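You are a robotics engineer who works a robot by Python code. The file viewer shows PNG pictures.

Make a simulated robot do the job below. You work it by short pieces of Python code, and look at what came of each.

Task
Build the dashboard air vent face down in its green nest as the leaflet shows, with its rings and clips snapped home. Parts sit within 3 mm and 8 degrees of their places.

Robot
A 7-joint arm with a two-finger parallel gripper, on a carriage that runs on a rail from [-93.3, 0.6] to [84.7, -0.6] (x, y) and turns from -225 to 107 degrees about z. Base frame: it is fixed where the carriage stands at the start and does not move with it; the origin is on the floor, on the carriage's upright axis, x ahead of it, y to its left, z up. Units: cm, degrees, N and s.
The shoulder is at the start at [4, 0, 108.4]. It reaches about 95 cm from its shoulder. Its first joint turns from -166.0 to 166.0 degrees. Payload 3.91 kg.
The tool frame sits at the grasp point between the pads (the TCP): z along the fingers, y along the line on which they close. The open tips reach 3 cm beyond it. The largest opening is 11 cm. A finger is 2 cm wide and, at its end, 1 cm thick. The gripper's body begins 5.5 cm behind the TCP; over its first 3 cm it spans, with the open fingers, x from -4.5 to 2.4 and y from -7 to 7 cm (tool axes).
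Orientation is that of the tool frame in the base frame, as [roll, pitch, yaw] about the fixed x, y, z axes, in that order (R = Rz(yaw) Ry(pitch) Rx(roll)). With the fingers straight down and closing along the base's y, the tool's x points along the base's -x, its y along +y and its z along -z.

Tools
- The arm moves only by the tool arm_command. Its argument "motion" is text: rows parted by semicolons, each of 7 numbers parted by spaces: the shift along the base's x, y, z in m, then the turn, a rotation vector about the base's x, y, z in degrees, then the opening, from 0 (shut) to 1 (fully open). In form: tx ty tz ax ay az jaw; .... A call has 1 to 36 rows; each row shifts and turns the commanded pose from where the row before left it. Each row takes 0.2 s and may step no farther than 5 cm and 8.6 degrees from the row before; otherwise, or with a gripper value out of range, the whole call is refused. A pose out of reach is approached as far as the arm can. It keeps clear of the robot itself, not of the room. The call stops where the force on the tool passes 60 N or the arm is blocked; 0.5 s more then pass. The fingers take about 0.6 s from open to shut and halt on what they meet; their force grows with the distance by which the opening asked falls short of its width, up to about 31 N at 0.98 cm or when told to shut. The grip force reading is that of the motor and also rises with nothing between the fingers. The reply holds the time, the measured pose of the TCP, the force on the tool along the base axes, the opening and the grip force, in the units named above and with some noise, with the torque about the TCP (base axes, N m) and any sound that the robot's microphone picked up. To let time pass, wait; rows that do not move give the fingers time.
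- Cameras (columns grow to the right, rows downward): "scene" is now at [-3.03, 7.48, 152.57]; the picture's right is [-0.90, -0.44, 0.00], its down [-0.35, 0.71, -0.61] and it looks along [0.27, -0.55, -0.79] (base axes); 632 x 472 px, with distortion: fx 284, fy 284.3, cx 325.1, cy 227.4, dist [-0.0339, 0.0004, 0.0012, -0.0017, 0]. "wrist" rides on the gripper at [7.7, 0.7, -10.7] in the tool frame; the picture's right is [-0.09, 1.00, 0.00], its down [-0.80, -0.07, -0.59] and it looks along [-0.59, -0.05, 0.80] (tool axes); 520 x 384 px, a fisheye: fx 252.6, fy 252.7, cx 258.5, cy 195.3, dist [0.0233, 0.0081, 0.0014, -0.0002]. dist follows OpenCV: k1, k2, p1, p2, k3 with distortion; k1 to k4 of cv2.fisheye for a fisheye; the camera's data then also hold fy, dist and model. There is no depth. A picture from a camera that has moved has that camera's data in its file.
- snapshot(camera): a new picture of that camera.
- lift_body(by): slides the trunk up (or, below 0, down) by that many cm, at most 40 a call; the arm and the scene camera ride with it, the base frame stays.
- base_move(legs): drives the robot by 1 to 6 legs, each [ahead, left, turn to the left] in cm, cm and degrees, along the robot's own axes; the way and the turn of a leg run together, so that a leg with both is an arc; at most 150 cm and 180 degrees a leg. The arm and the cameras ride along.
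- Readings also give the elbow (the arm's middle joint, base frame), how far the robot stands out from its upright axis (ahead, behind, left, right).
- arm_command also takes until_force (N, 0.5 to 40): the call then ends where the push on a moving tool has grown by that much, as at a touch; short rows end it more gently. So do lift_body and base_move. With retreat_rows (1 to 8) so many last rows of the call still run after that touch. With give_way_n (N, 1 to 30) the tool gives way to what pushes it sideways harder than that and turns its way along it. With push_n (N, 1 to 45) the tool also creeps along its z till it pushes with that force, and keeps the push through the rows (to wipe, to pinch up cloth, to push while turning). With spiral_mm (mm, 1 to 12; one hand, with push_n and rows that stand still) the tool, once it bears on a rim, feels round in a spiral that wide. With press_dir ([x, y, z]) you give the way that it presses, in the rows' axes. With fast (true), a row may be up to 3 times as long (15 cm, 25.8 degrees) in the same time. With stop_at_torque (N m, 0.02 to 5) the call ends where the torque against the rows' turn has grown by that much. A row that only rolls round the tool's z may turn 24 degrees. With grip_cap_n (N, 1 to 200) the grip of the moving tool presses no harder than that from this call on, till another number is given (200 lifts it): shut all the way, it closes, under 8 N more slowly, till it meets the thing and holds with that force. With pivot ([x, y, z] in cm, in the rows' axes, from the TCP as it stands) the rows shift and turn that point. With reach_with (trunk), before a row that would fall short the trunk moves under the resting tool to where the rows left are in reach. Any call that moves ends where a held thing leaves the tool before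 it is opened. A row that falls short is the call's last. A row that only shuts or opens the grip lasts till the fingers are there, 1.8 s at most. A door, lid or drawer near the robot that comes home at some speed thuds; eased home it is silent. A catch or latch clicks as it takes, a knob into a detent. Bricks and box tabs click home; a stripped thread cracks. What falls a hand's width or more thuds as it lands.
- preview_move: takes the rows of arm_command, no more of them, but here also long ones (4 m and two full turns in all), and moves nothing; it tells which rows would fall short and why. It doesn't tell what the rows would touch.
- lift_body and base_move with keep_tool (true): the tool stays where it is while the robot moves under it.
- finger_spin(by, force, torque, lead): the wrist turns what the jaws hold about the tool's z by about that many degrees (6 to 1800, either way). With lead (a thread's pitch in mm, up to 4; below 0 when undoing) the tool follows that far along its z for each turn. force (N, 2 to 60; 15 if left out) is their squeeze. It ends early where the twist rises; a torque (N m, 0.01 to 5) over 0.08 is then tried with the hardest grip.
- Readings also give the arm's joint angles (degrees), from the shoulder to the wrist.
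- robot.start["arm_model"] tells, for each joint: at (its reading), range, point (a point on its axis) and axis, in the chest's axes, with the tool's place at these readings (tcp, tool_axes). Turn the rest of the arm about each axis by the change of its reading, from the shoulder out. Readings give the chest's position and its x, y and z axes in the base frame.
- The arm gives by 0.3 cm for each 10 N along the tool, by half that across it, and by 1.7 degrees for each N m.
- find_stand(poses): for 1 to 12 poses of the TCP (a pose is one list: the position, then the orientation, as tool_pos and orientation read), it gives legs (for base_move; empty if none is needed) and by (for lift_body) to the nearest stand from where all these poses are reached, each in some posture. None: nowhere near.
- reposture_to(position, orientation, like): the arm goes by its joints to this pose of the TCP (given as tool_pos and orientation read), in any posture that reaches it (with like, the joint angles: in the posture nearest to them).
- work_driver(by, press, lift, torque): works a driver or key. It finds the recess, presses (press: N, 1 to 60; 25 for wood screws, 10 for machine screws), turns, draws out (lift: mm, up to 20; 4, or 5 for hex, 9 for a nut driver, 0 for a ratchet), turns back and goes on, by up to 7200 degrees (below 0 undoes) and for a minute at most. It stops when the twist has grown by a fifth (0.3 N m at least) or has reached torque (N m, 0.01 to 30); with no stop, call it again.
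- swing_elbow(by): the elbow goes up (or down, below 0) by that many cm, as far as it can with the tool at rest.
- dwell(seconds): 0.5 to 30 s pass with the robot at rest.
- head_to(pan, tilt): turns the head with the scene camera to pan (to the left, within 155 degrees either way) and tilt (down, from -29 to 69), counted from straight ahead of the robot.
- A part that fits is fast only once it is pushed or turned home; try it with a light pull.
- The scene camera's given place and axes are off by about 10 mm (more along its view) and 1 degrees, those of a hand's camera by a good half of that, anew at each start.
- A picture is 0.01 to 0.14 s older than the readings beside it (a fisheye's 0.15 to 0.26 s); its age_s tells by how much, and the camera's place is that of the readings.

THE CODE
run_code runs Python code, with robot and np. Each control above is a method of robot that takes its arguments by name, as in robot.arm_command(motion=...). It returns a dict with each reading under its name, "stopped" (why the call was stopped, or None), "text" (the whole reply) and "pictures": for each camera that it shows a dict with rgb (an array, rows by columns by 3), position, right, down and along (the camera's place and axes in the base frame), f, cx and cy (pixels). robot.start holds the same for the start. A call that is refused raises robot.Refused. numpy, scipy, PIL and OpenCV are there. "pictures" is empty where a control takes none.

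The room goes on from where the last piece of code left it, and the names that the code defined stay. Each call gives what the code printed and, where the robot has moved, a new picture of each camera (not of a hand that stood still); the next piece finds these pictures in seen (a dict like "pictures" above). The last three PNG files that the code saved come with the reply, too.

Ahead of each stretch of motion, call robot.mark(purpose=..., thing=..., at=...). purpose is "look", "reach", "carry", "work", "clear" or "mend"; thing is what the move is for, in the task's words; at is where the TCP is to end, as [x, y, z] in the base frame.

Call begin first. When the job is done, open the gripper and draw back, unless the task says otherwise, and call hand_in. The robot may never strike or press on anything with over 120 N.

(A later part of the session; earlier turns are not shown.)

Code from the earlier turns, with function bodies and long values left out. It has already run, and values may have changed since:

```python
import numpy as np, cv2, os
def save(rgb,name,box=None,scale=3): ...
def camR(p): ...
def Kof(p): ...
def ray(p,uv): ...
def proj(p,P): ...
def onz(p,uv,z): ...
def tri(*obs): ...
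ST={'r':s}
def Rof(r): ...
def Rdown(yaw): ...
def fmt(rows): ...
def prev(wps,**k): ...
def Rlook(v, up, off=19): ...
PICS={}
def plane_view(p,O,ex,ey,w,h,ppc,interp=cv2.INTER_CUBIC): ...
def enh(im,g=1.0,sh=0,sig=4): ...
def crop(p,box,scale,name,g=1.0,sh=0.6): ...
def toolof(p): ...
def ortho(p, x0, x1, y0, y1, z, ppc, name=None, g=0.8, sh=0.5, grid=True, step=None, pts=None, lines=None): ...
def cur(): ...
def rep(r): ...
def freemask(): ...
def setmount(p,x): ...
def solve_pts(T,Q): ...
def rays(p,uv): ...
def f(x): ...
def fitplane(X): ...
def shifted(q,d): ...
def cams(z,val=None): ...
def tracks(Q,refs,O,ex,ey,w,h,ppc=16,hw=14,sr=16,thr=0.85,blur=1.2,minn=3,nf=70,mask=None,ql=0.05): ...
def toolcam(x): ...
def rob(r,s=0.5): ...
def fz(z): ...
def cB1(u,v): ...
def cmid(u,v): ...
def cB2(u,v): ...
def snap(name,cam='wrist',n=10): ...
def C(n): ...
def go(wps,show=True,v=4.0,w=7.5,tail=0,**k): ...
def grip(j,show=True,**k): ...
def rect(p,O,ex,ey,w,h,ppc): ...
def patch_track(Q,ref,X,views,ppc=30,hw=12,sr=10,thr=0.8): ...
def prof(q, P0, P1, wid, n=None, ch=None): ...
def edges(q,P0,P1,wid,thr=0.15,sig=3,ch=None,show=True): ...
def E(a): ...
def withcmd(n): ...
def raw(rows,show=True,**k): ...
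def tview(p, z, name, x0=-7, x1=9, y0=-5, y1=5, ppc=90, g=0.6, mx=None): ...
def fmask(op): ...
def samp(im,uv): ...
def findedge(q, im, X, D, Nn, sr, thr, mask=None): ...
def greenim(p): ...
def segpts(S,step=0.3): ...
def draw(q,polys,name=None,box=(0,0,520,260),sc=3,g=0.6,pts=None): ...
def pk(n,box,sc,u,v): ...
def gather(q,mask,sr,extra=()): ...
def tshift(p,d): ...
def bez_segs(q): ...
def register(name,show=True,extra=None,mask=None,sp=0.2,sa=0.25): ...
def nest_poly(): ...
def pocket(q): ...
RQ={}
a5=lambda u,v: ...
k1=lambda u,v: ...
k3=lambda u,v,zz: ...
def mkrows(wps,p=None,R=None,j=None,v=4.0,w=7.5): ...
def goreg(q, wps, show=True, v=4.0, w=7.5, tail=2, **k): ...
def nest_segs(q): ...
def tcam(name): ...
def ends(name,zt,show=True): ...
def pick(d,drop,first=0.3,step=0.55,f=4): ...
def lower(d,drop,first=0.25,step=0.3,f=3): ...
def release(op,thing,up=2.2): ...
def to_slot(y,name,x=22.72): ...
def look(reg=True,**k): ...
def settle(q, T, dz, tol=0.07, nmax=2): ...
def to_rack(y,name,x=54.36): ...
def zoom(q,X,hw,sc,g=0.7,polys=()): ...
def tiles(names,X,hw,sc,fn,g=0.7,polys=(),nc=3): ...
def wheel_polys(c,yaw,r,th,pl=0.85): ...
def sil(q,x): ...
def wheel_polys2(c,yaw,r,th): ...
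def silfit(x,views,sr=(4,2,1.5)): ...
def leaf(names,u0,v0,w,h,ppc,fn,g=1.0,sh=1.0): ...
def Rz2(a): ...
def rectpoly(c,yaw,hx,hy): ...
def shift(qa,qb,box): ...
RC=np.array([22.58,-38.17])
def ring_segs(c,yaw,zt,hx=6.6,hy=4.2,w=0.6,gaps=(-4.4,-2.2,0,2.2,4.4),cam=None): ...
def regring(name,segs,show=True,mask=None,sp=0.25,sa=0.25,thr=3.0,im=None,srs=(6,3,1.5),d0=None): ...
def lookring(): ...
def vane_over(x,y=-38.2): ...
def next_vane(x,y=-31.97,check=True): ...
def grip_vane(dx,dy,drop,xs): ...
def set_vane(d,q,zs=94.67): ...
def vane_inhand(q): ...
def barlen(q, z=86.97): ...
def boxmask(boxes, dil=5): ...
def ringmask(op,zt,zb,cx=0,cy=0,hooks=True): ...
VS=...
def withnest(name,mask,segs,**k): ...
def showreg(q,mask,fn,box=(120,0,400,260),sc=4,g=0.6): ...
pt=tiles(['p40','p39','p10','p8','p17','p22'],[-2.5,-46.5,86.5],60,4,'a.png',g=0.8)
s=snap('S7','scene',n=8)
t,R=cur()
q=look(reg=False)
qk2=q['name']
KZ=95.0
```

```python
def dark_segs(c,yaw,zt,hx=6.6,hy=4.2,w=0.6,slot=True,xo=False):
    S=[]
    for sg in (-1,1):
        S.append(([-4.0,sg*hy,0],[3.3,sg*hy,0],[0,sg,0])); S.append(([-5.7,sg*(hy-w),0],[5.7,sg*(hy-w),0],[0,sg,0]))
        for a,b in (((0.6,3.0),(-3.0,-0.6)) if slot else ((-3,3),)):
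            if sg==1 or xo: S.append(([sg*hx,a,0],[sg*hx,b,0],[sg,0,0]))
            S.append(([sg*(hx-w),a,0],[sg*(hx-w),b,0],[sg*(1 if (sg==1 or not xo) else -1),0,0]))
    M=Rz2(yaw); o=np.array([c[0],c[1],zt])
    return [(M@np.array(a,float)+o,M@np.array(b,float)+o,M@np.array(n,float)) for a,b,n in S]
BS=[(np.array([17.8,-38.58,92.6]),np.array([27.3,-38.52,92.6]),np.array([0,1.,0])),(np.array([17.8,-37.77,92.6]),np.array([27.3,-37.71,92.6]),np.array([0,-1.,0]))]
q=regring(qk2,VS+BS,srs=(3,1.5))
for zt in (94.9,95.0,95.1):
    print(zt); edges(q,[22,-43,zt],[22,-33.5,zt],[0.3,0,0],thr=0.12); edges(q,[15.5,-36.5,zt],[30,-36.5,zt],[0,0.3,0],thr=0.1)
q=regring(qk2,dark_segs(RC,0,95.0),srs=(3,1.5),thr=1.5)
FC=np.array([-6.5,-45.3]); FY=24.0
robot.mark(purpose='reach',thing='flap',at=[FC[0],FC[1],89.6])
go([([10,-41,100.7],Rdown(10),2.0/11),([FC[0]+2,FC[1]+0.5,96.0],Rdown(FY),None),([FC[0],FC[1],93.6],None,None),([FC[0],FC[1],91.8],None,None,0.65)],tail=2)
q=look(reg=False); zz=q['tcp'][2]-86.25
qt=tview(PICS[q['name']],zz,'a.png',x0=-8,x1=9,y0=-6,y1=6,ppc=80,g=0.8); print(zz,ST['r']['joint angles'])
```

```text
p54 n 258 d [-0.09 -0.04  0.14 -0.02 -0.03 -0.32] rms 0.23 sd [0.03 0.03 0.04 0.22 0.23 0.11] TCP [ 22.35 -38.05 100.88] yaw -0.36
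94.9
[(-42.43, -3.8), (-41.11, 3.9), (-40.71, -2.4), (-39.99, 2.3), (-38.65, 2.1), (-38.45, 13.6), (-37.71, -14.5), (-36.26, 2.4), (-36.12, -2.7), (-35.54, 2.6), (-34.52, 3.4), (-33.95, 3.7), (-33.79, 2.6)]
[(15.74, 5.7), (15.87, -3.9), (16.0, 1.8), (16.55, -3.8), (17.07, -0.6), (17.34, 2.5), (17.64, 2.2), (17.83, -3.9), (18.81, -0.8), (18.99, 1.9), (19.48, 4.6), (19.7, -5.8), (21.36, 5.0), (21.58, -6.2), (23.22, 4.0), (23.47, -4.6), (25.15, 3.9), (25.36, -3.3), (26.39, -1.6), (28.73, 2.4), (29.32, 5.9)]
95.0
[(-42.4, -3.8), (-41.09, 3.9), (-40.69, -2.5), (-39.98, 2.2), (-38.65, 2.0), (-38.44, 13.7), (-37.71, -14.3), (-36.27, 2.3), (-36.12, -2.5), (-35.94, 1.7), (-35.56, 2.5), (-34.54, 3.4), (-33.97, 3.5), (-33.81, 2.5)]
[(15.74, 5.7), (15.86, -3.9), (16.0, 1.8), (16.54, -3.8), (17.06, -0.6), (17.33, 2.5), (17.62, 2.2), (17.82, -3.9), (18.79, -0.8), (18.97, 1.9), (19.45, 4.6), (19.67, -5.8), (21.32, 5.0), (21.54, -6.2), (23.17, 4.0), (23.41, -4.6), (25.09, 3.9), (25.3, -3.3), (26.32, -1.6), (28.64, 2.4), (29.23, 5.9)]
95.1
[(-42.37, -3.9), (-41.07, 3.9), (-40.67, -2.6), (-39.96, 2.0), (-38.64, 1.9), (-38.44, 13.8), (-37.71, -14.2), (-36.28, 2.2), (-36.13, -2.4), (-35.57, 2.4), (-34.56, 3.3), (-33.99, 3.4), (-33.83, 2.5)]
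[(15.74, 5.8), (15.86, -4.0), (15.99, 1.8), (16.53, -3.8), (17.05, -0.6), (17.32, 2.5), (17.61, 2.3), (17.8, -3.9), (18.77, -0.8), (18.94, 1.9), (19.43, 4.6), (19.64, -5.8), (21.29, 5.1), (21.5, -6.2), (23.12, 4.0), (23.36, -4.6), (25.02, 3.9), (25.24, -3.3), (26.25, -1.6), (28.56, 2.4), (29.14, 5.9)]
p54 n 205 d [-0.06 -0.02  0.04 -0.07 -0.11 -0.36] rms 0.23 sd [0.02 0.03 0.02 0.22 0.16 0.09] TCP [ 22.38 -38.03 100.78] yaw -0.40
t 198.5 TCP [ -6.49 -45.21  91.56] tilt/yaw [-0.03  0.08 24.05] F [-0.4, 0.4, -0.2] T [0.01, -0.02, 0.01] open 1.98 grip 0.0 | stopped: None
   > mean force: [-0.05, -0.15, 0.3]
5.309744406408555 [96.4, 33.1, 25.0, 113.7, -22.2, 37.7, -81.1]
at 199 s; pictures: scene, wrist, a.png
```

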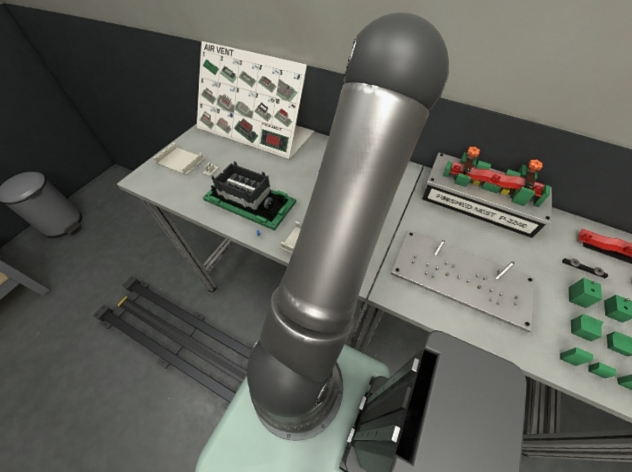

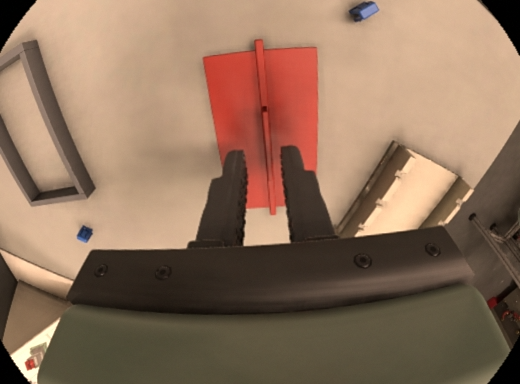

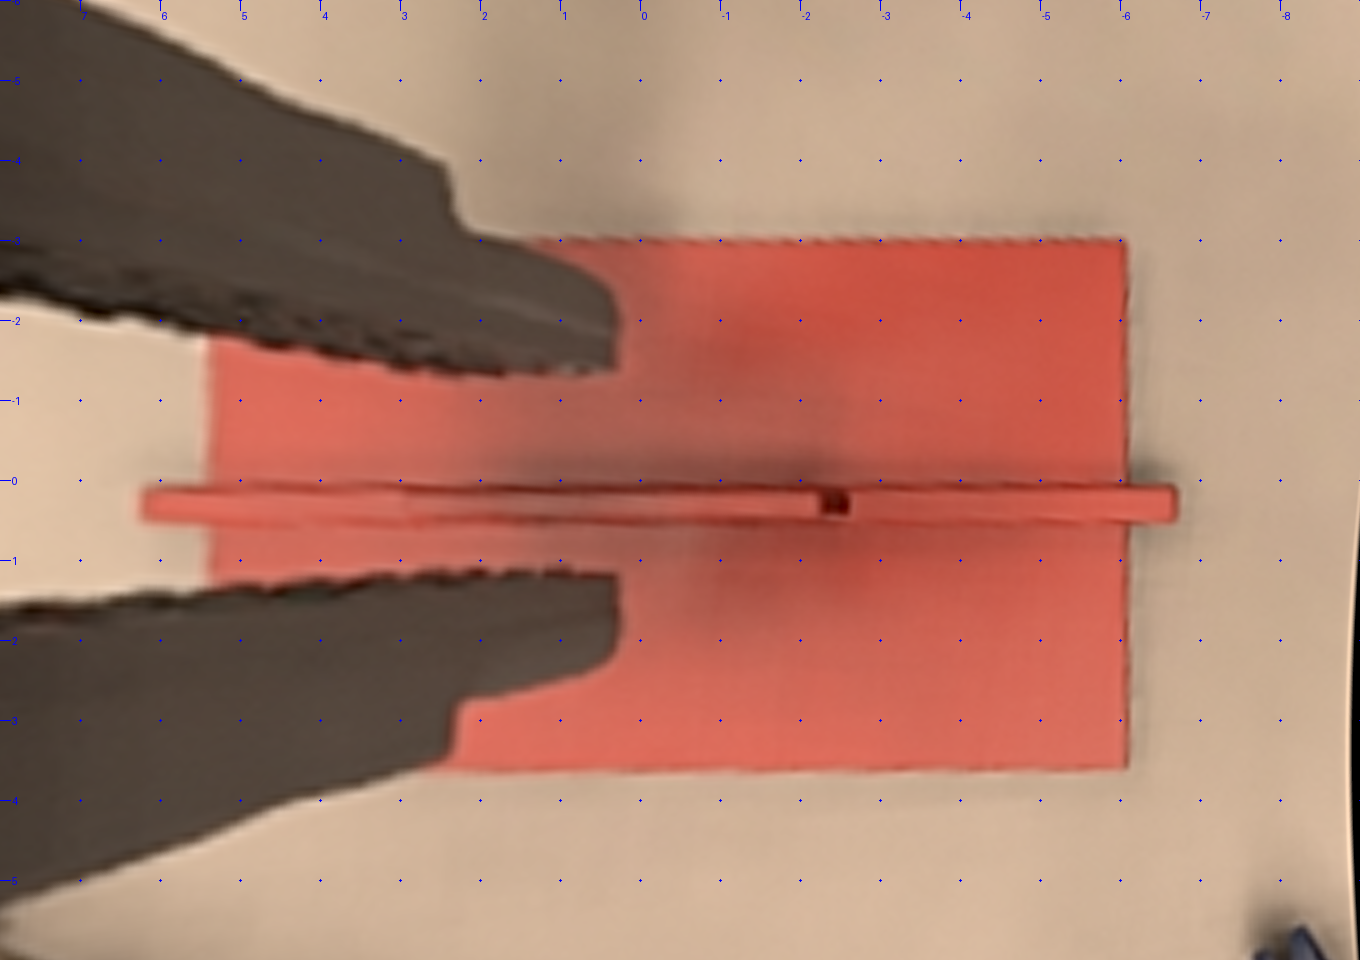

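```python
r=pick([-0.39,0.21,-0.2],2.05,step=0.6,f=3)
q=look(reg=False); zz=3.4
qt=tview(PICS[q['name']],zz,'a.png',x0=-8,x1=9,y0=-6,y1=6,ppc=80,g=0.8)
def flap_inhand(name,zz=3.4):
    qt=tcam(name)
    for x in (-5.5,-2.5): edges(qt,[x,-4,-zz],[x,4,-zz],[0.2,0,0],thr=0.25,ch=1)
    for y in (-2,2): edges(qt,[-7.0,y,-zz],[-5,y,-zz],[0,0.2,0],thr=0.25,ch=1)
    edges(qt,[-7.2,-0.04,-zz],[7,-0.04,-zz],[0,0.08,0],thr=0.25,ch=1)
flap_inhand(q['name'])
```

```text
t 199.8 TCP [ -6.84 -45.12  89.62] tilt/yaw [ 0.17  0.12 23.96] F [0.1, -0.6, -0.9] T [-0.01, 0.0, -0.02] open 1.98 grip 0.0 | stopped: None
t 200.4 TCP [ -6.85 -45.12  89.62] tilt/yaw [ 0.16  0.12 23.96] F [-0.2, 0.3, -0.4] T [0.0, -0.02, 0.03] open 0.21 grip 31.4 | stopped: None
   > mean force: [0.06, -0.01, 0.09]
Traceback (most recent call last):
  File "code108", line 9, in <module>
    flap_inhand(q['name'])
    ~~~~~~~~~~~^^^^^^^^^^^
  File "code108", line 6, in flap_inhand
    for x in (-5.5,-2.5): edges(qt,[x,-4,-zz],[x,4,-zz],[0.2,0,0],thr=0.25,ch=1)
                          ~~~~~^^^^^^^^^^^^^^^^^^^^^^^^^^^^^^^^^^^^^^^^^^^^^^^^^
  File "code23", line 11, in edges
    X,g=prof(q,P0,P1,wid,ch=ch); d=gaussian_filter1d(g,sig,order=1,mode='nearest'); pk,_=find_peaks(abs(d),height=thr*abs(d).max())
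        ~~~~^^^^^^^^^^^^^^^^^^^
  File "code23", line 6, in prof
    uv=proj(q,X).astype(np.float32); im=q['fl'].mean(2) if ch is None else q['fl']@np.array(ch,np.float32)
                                                                           ~~~~~~~^~~~~~~~~~~~~~~~~~~~~~~~
ValueError: matmul: Input operand 1 does not have enough dimensions (has 0, gufunc core with signature (n?,k),(k,m?)->(n?,m?) requires 1)
at 200 s; pictures: scene, wrist, a.png
```

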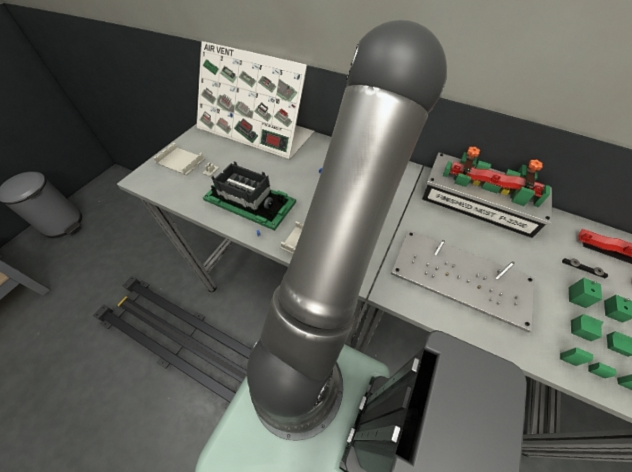

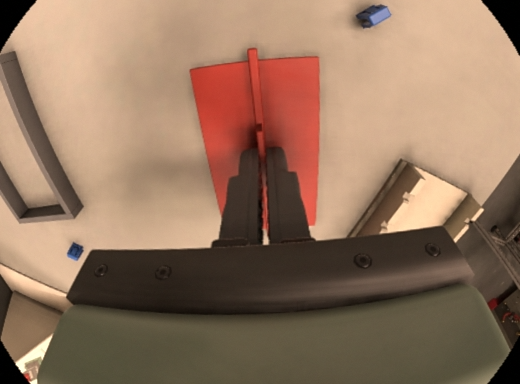

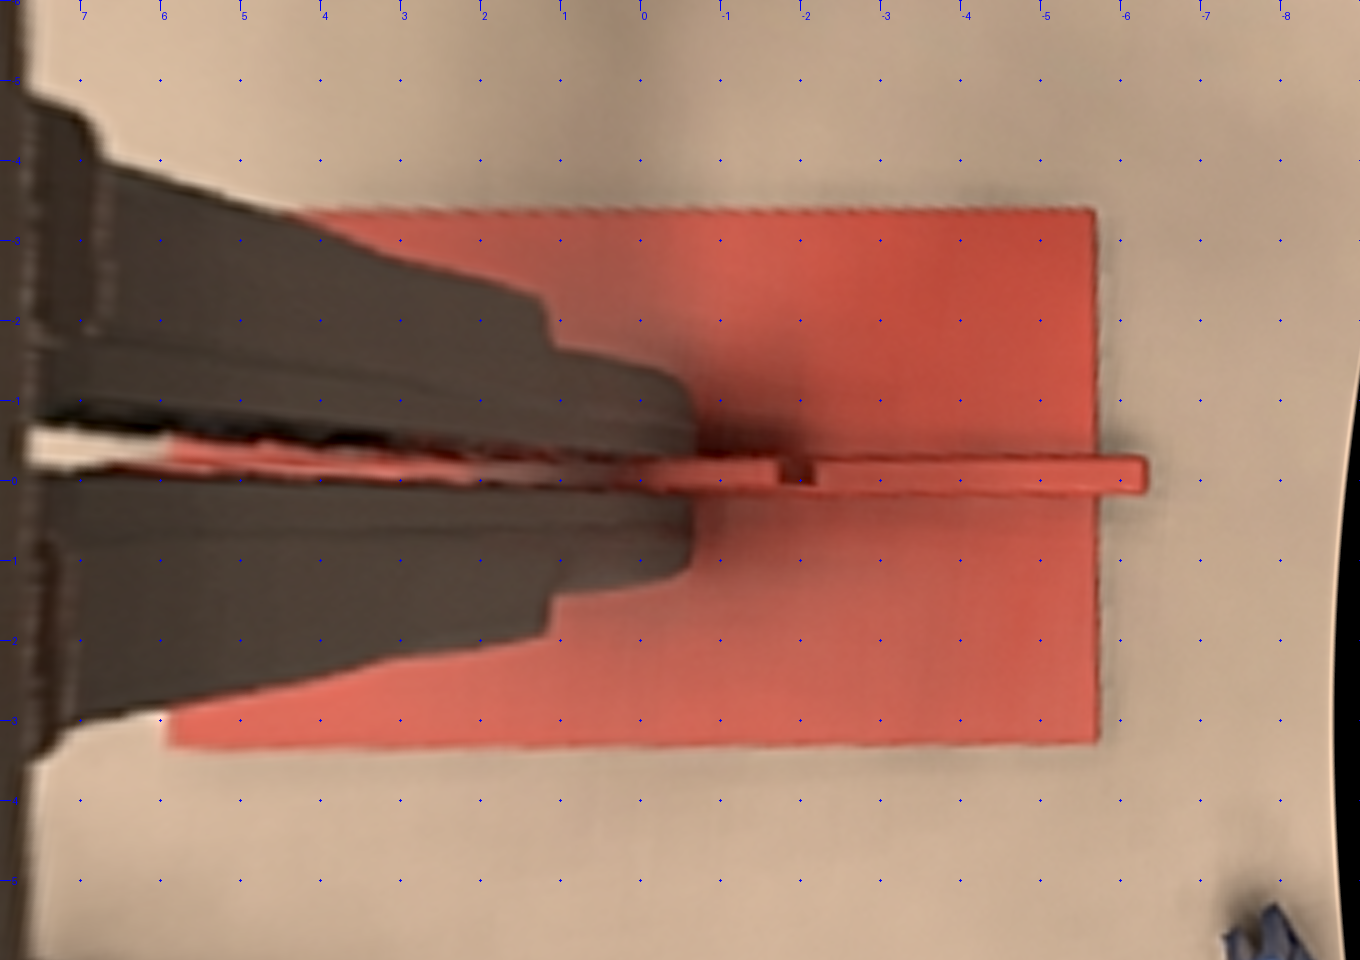

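```python
def flap_inhand(name,zz=3.4):
    qt=tcam(name); ch=[1,-1,0]
    for x in (-5.0,-2.5): edges(qt,[x,-4,-zz],[x,4,-zz],[0.2,0,0],thr=0.35,ch=ch)
    for y in (-2,3.05): edges(qt,[-7.0,y,-zz],[7,y,-zz],[0,0.1,0],thr=0.35,ch=ch)
    edges(qt,[-7.2,-0.04,-zz],[-5,-0.04,-zz],[0,0.08,0],thr=0.35,ch=ch)
flap_inhand(q['name'])
robot.mark(purpose='carry',thing='flap',at=[22.45,-38.14,98.2])
t,R=cur()
go([(t+[0,0,2.5],None,None,2.5),(t+[3,0.8,9.0],Rdown(19),None),([7,-41.5,101.6],Rdown(8),None),([20,-38.4,101.6],Rdown(0),None),([22.4,-38.05,101.0],None,None),([22.4,-38.05,99.5],None,None,0.65)],tail=2)
q=look(reg=False); qk=q['name']
FM=fmask(0.21); FM[boxmask([(-5.7,5.9,-3.37,3.3,3.4,3.6),(-6.35,6.6,-0.3,0.2,3.3,3.8)])>0]=0
DS=dark_segs(RC,0,95.0)
q=regring(qk,DS,mask=FM,srs=(4,2,1.5),thr=1.5); showreg(q,FM,'a.png')
ortho(q,13.5,31.5,-44,-32,KZ,75,'b.png',g=0.6,step=1); flap_inhand(qk)
```

```text
[(-3.38, 5.1), (-0.24, 1.9), (3.31, -4.6)]
[(-3.38, 4.6), (3.32, -4.2)]
[(-5.7, 5.5), (1.14, -2.2)]
[(-5.73, 5.2), (5.89, -2.8), (5.96, -2.6)]
[(-6.33, 5.5)]
t 203.7 TCP [ 22.43 -38.03  99.57] tilt/yaw [-0.29 -0.12  0.02] F [0.1, -0.8, -0.2] T [-0.01, 0.0, 0.0] open 0.21 grip 30.6 | stopped: None
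   > mean force: [0.1, -0.09, -0.48]
p57 n 80 d [ 0.05 -0.12  0.09 -0.01  0.05 -0.33] rms 0.13 sd [0.02 0.03 0.03 0.25 0.24 0.15] TCP [ 22.48 -38.15  99.66] yaw -0.31
[(-3.41, 5.9), (3.32, -5.9)]
[(-3.4, 5.3), (3.33, -5.6)]
[(-5.74, 7.1)]
[(-5.78, 7.4), (5.89, -3.7), (5.96, -3.5)]
[(-6.37, 6.2)]
at 204 s; pictures: scene, wrist, a.png, b.png
```

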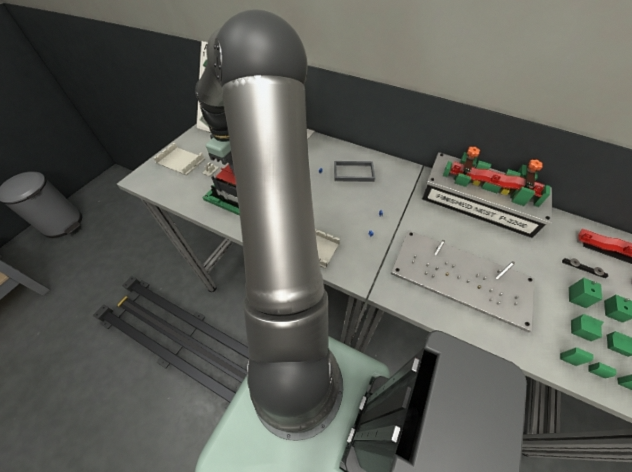

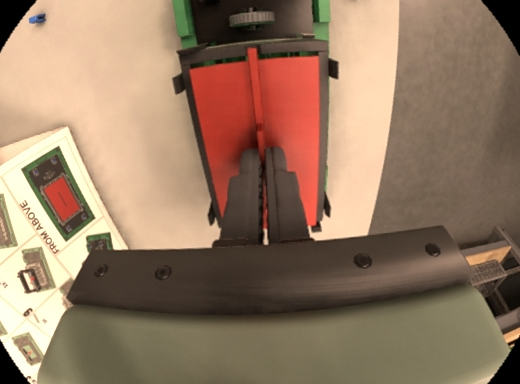

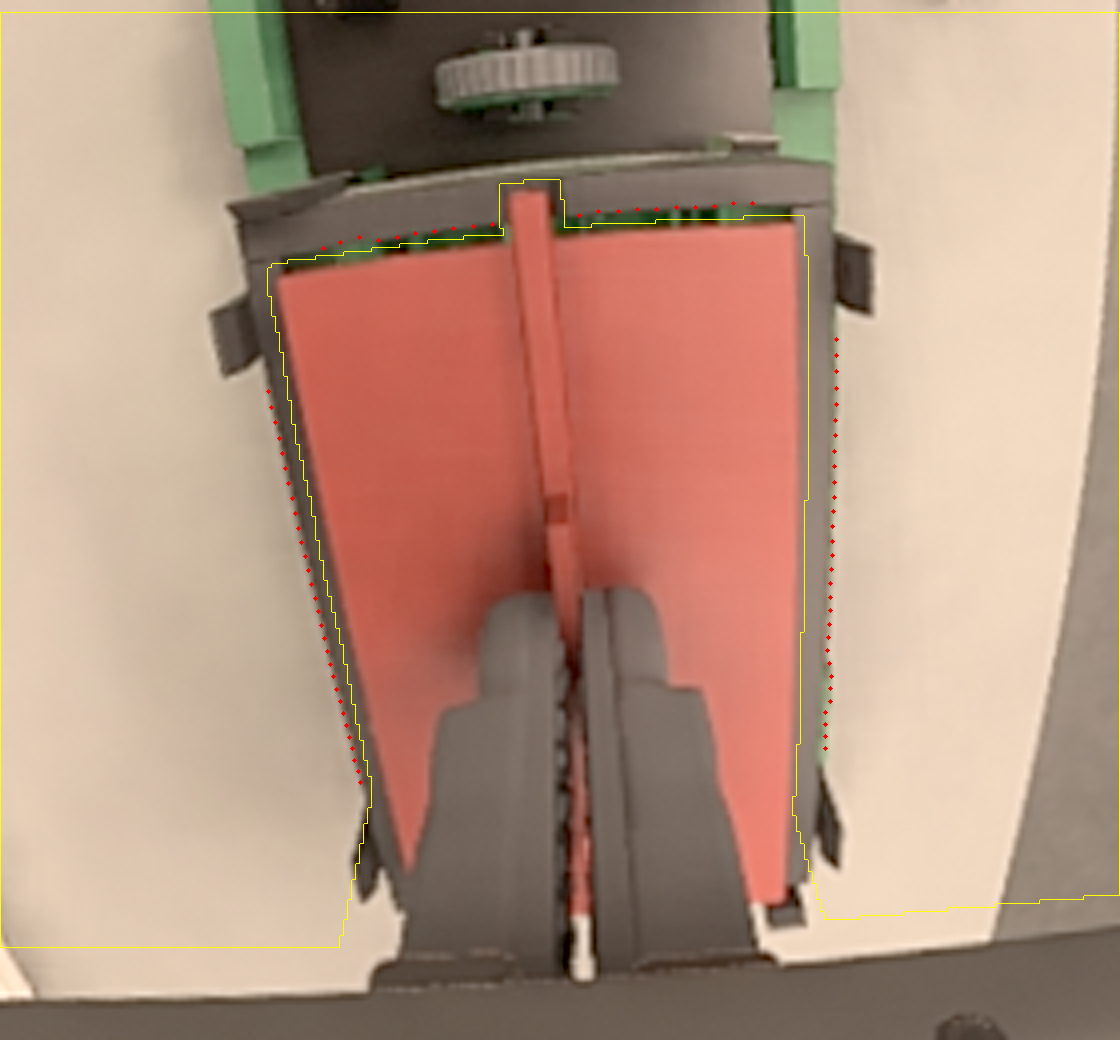

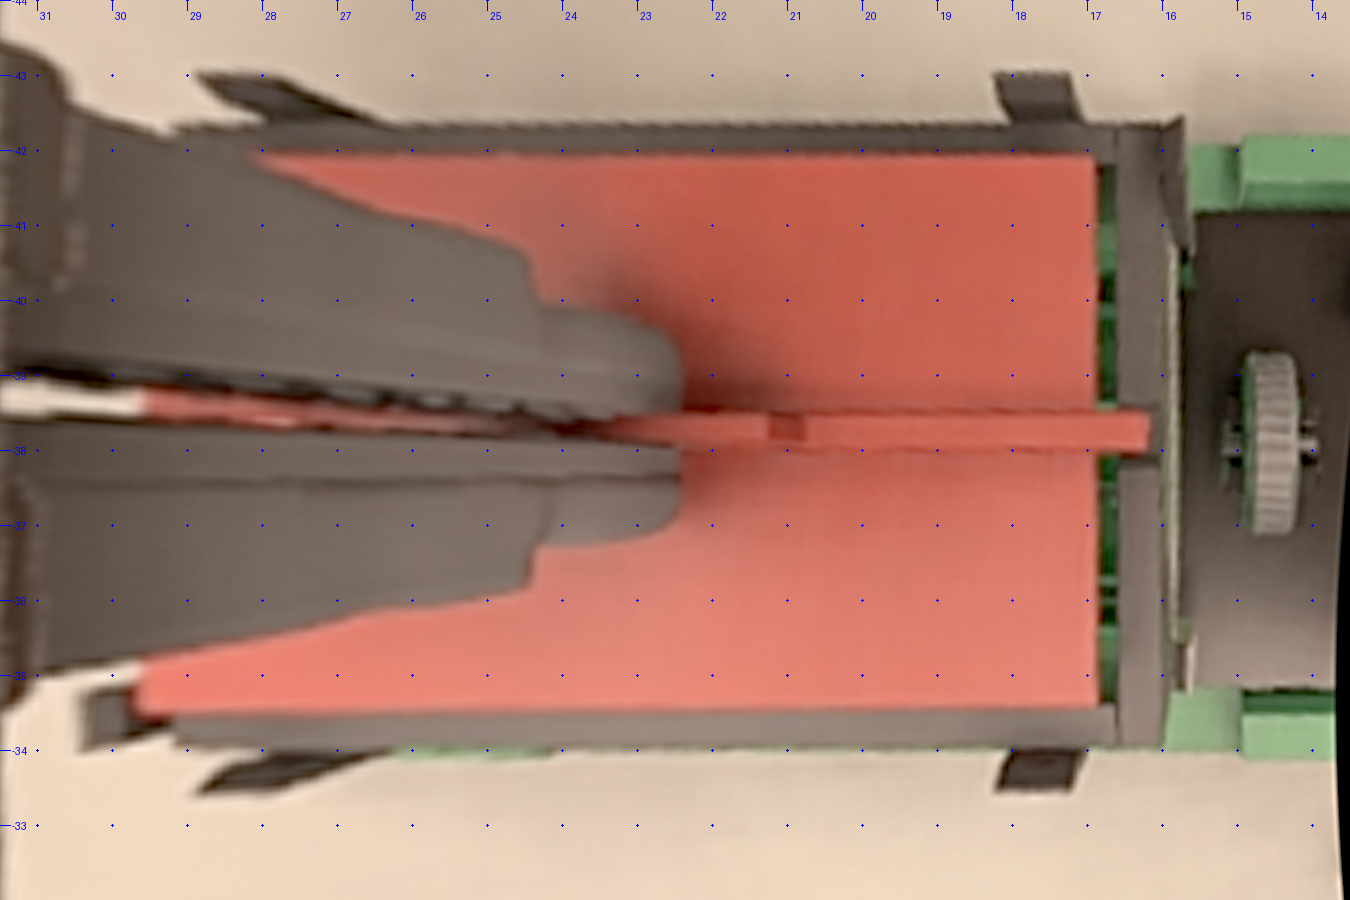

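```python
r=lower([-0.01,0.0],1.9,first=0.3,step=0.3,f=3)
q=look(reg=False); qk=q['name']
q=regring(qk,DS,mask=FM,srs=(4,2,1.5),thr=1.5)
ortho(q,13.5,31.5,-44,-32,KZ,75,'b.png',g=0.6,step=1); flap_inhand(qk)
```

```text
t 206.1 TCP [ 22.49 -37.98  98.15] tilt/yaw [-0.22 -0.11 -0.07] F [0.1, 0.7, -0.1] T [0.03, 0.02, -0.01] open 0.21 grip 30.4 | stopped: None
   > mean force: [0.78, 0.09, 0.28]
   > a touch in row 7; it went on from row 8
p58 n 149 d [-0.   -0.19 -0.   -0.01  0.01 -0.35] rms 0.25 sd [0.02 0.02 0.02 0.25 0.21 0.1 ] TCP [ 22.49 -38.17  98.14] yaw -0.42
[(-3.41, 5.0), (3.33, -5.9)]
[(-3.4, 4.9), (3.35, -5.9)]
[(-5.71, 5.6), (1.14, -2.4)]
[(-5.75, 6.5), (5.89, -3.3), (5.97, -3.3)]
[(-6.38, 6.3)]
at 206 s; pictures: scene, wrist, b.png
```

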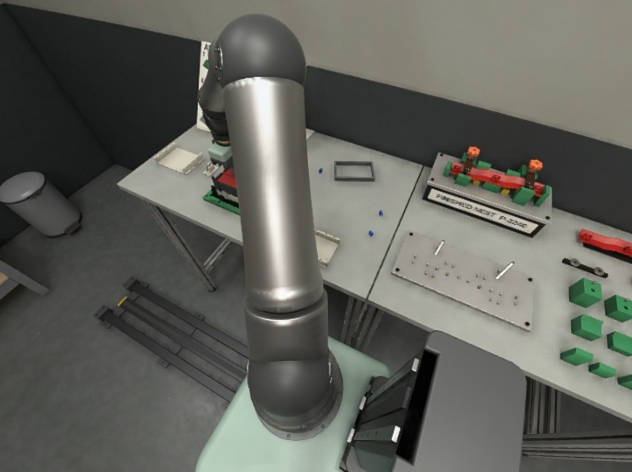

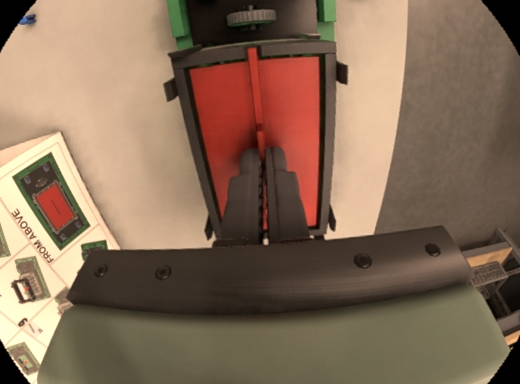

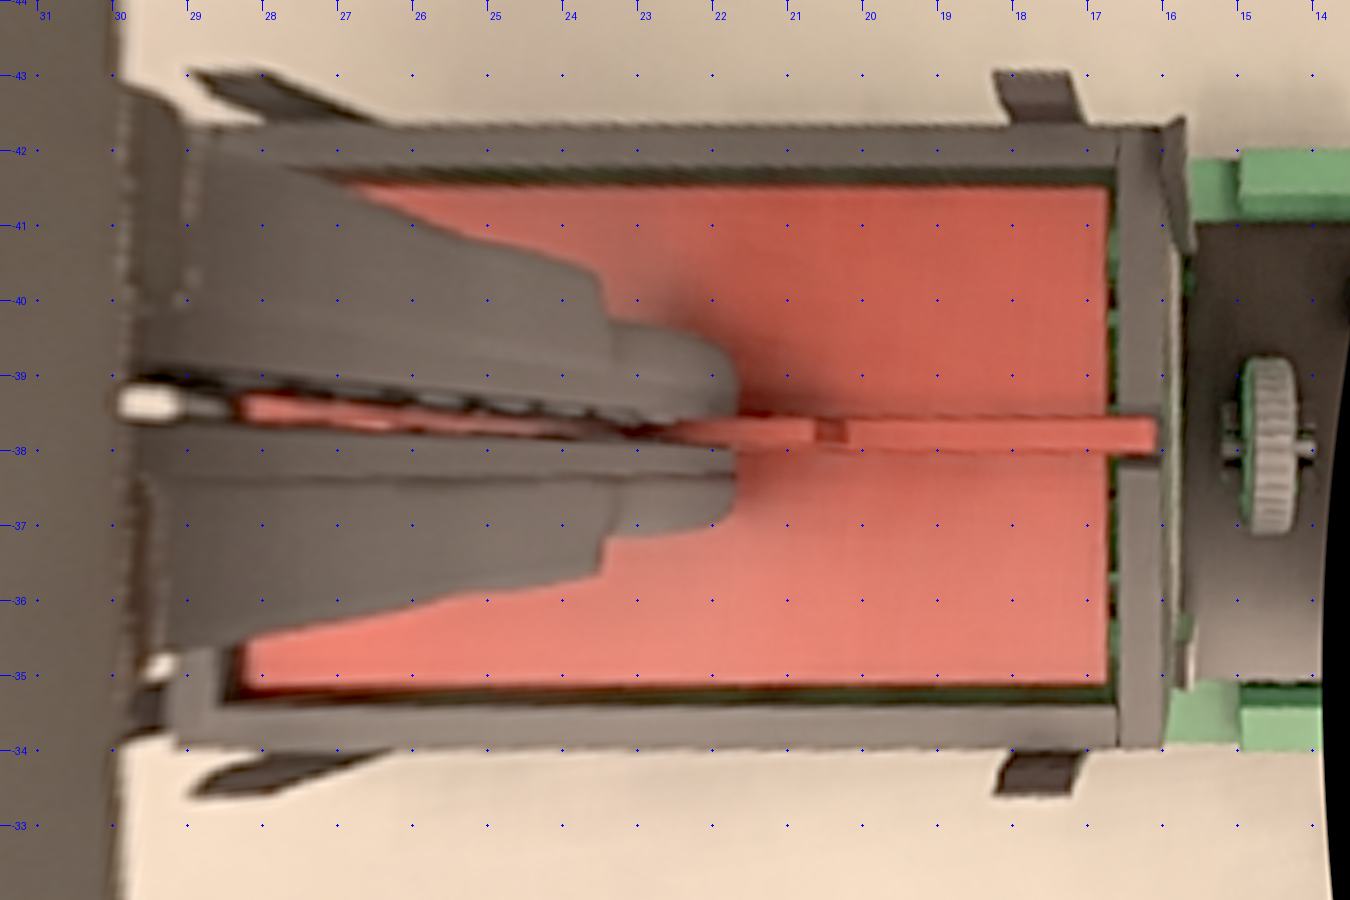

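```python
release(1.4,'flap',up=2.6)
t,R=cur(); go([(t+[0,0,2.6],None,None,1.3)],tail=2)
q=look(reg=False); qk=q['name']
FM2=fmask(1.4); 
q=regring(qk,[s_ for s_ in DS],mask=FM2,srs=(3,1.5),thr=1.5)
ortho(q,13.5,31.5,-44,-32,94.75,75,'b.png',g=0.6,step=1)
for x in (17.5,20): edges(q,[x,-42.5,94.75],[x,-34,94.75],[0.2,0,0],thr=0.3,ch=[1,-1,0])
pt=tiles(['p55','p56','p47','p48'],[0,-62,87],70,4,'a.png',g=0.7,nc=2)
```

```text
t 207.6 TCP [ 22.4  -37.82 100.5 ] tilt/yaw [-0.14 -0.09 -0.11] F [-0.1, 0.5, -0.4] T [-0.01, 0.03, 0.01] open 1.44 grip 0.1 | stopped: None
   > mean force: [-0.39, 0.17, 0.49]
p59 n 120 d [ 0.   -0.21  0.12 -0.05 -0.03 -0.33] rms 0.22 sd [0.02 0.03 0.02 0.25 0.19 0.13] TCP [ 22.41 -38.03 100.62] yaw -0.44
[(-41.55, 4.2), (-34.82, -5.6)]
[(-41.55, 4.5), (-34.82, -6.0)]
at 208 s; pictures: scene, wrist, b.png, a.png
```

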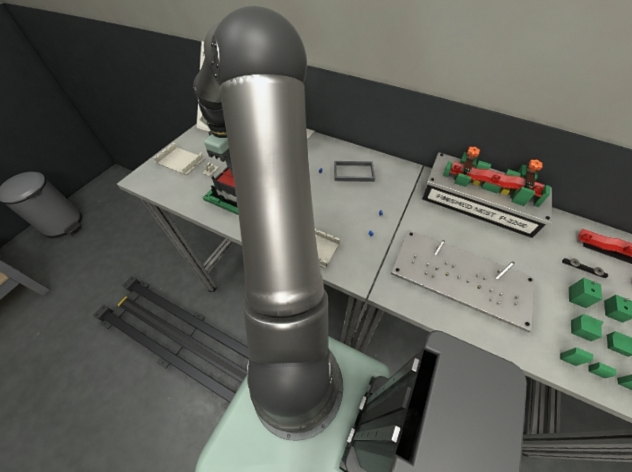

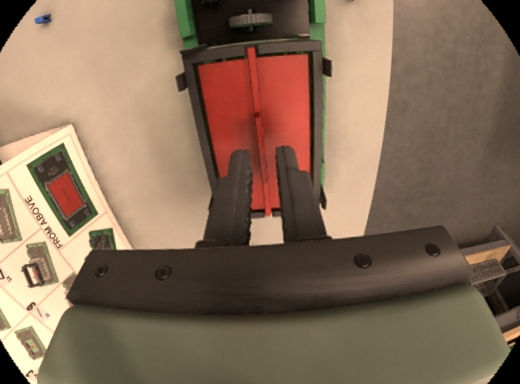

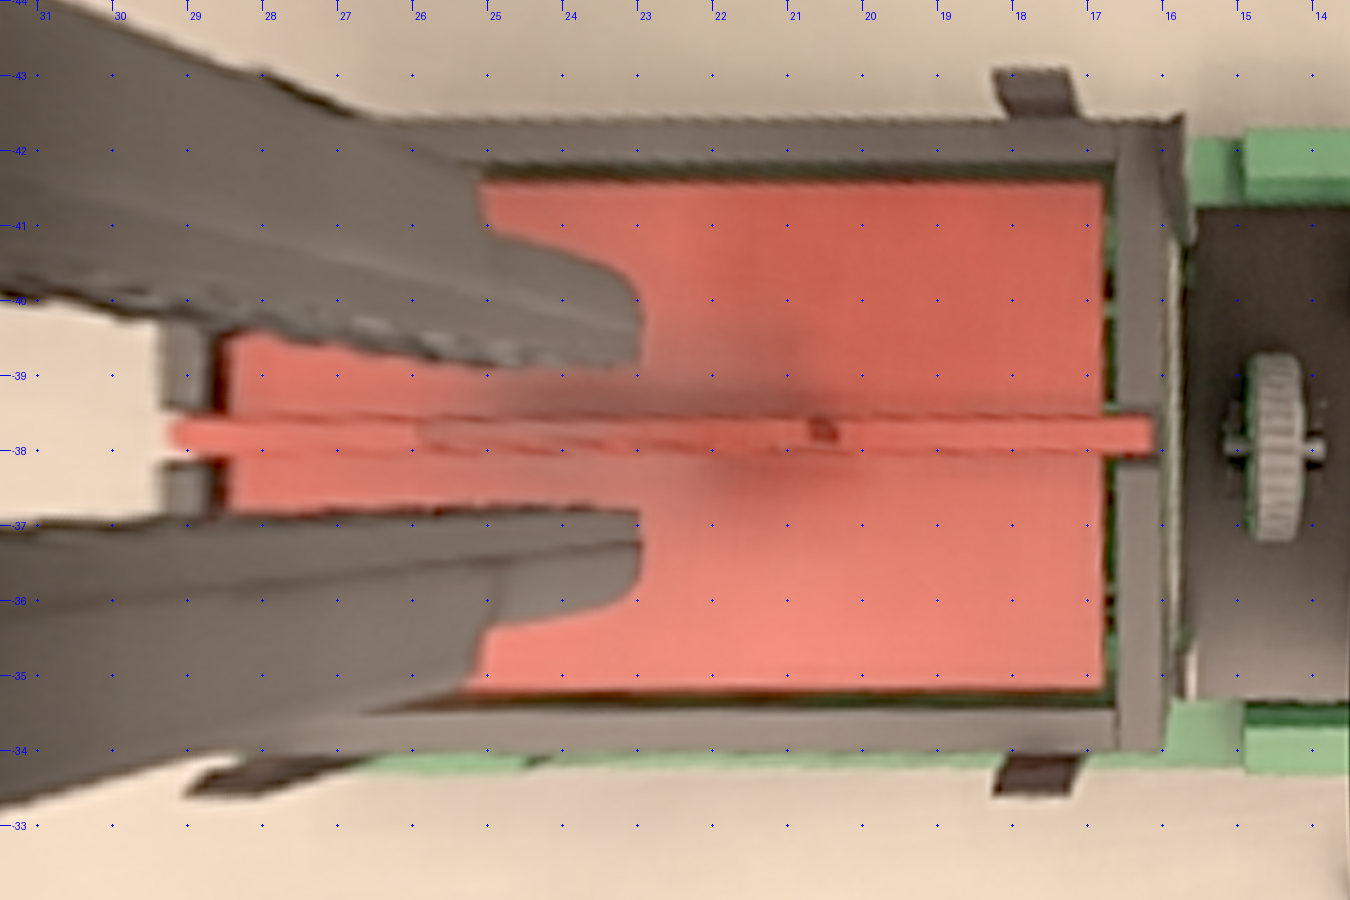

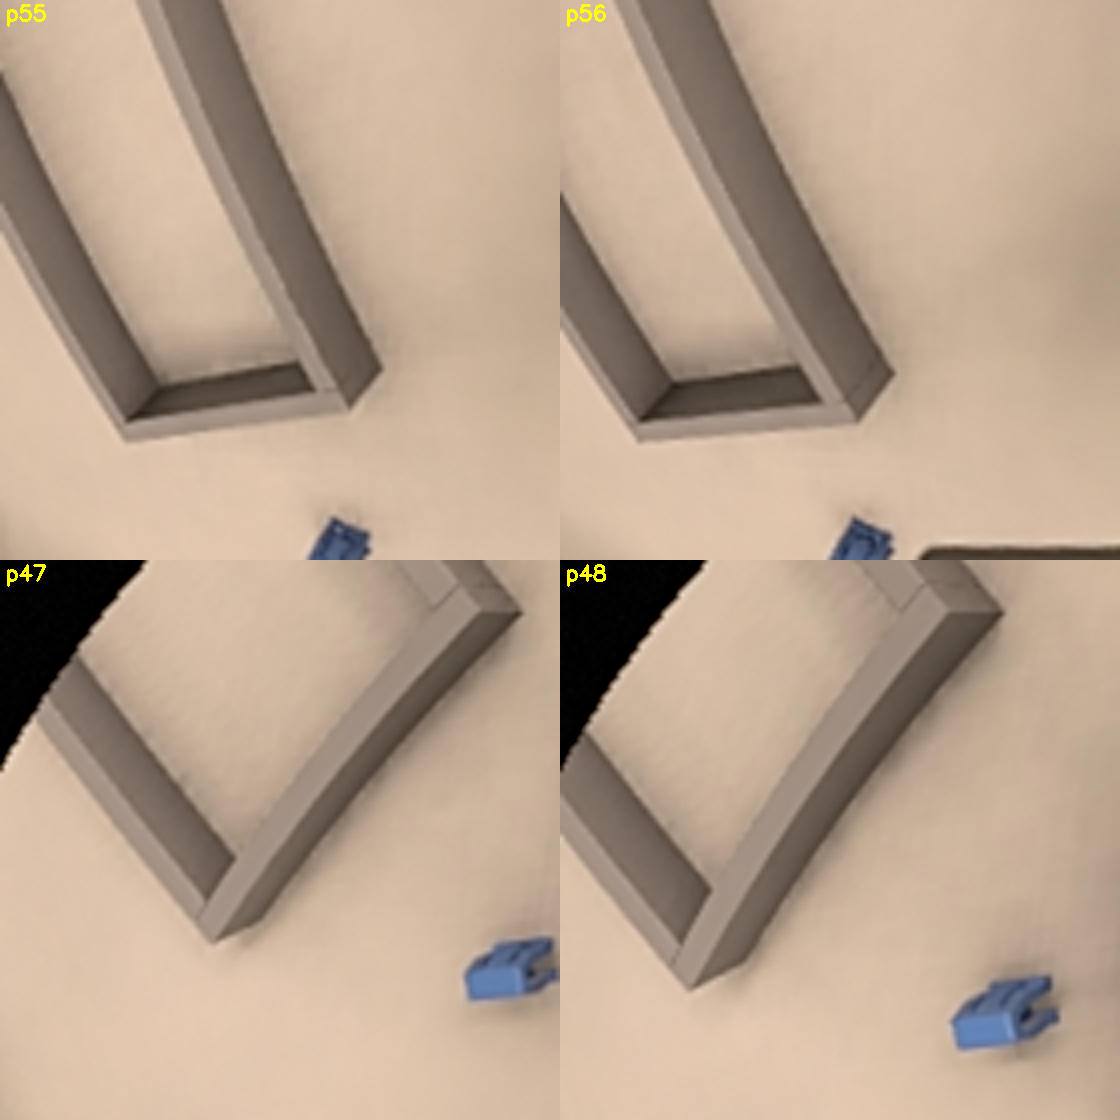

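```python
A,e1=tri(pt('p55',349,409),pt('p56',858,422),pt('p47',481,614),pt('p48',949,613))
B,e2=tri(pt('p55',382,368),pt('p56',894,373),pt('p47',522,613),pt('p48',1003,613))
Cc,e3=tri(pt('p55',126,442),pt('p56',641,443),pt('p47',215,941),pt('p48',693,989))
print(A,e1);print(B,e2);print(Cc,e3)
v=(A-Cc)[:2]; TY=np.degrees(np.arctan2(-v[0],v[1])); TC=(A+Cc)[:2]/2-6.6*np.array([np.cos(np.radians(TY)),np.sin(np.radians(TY))]); print(np.linalg.norm(v),TY,TC)
ortho(RQ['p55'],-10,12,-72,-54,A[2],55,'a.png',g=0.7,step=1)
leaf(['L3'],0,18.5,17,9.5,90,'c.png',0.8)
wT=[([12,-47,101.0],Rdown(10),9.7/11),([TC[0]+2,TC[1]+2.5,96.5],Rdown(TY),None),([TC[0],TC[1],93.5],None,None),([TC[0],TC[1],91.5],None,None,0.7)]
prev(wT)
```

```text
[  1.89 -57.95  87.29] [array([-1.9,  0.9]), array([-1.1, -0.8]), array([ 1.8, -0.5]), array([ 2.5, -0.5])]
[  1.87 -57.94  85.79] [array([-1.9,  0.5]), array([-1.3, -0.6]), array([ 2.1, -0.2]), array([ 2.4, -0.7])]
[  5.5  -65.29  87.34] [array([-1.1,  0.9]), array([-1.1, -0.4]), array([ 1.5, -0. ]), array([ 1.5, -1.2])]
8.181036468023406 26.124509478211035 [ -2.23 -64.52]
every row is in reach
at 208 s; pictures: scene, wrist, a.png, c.png
```

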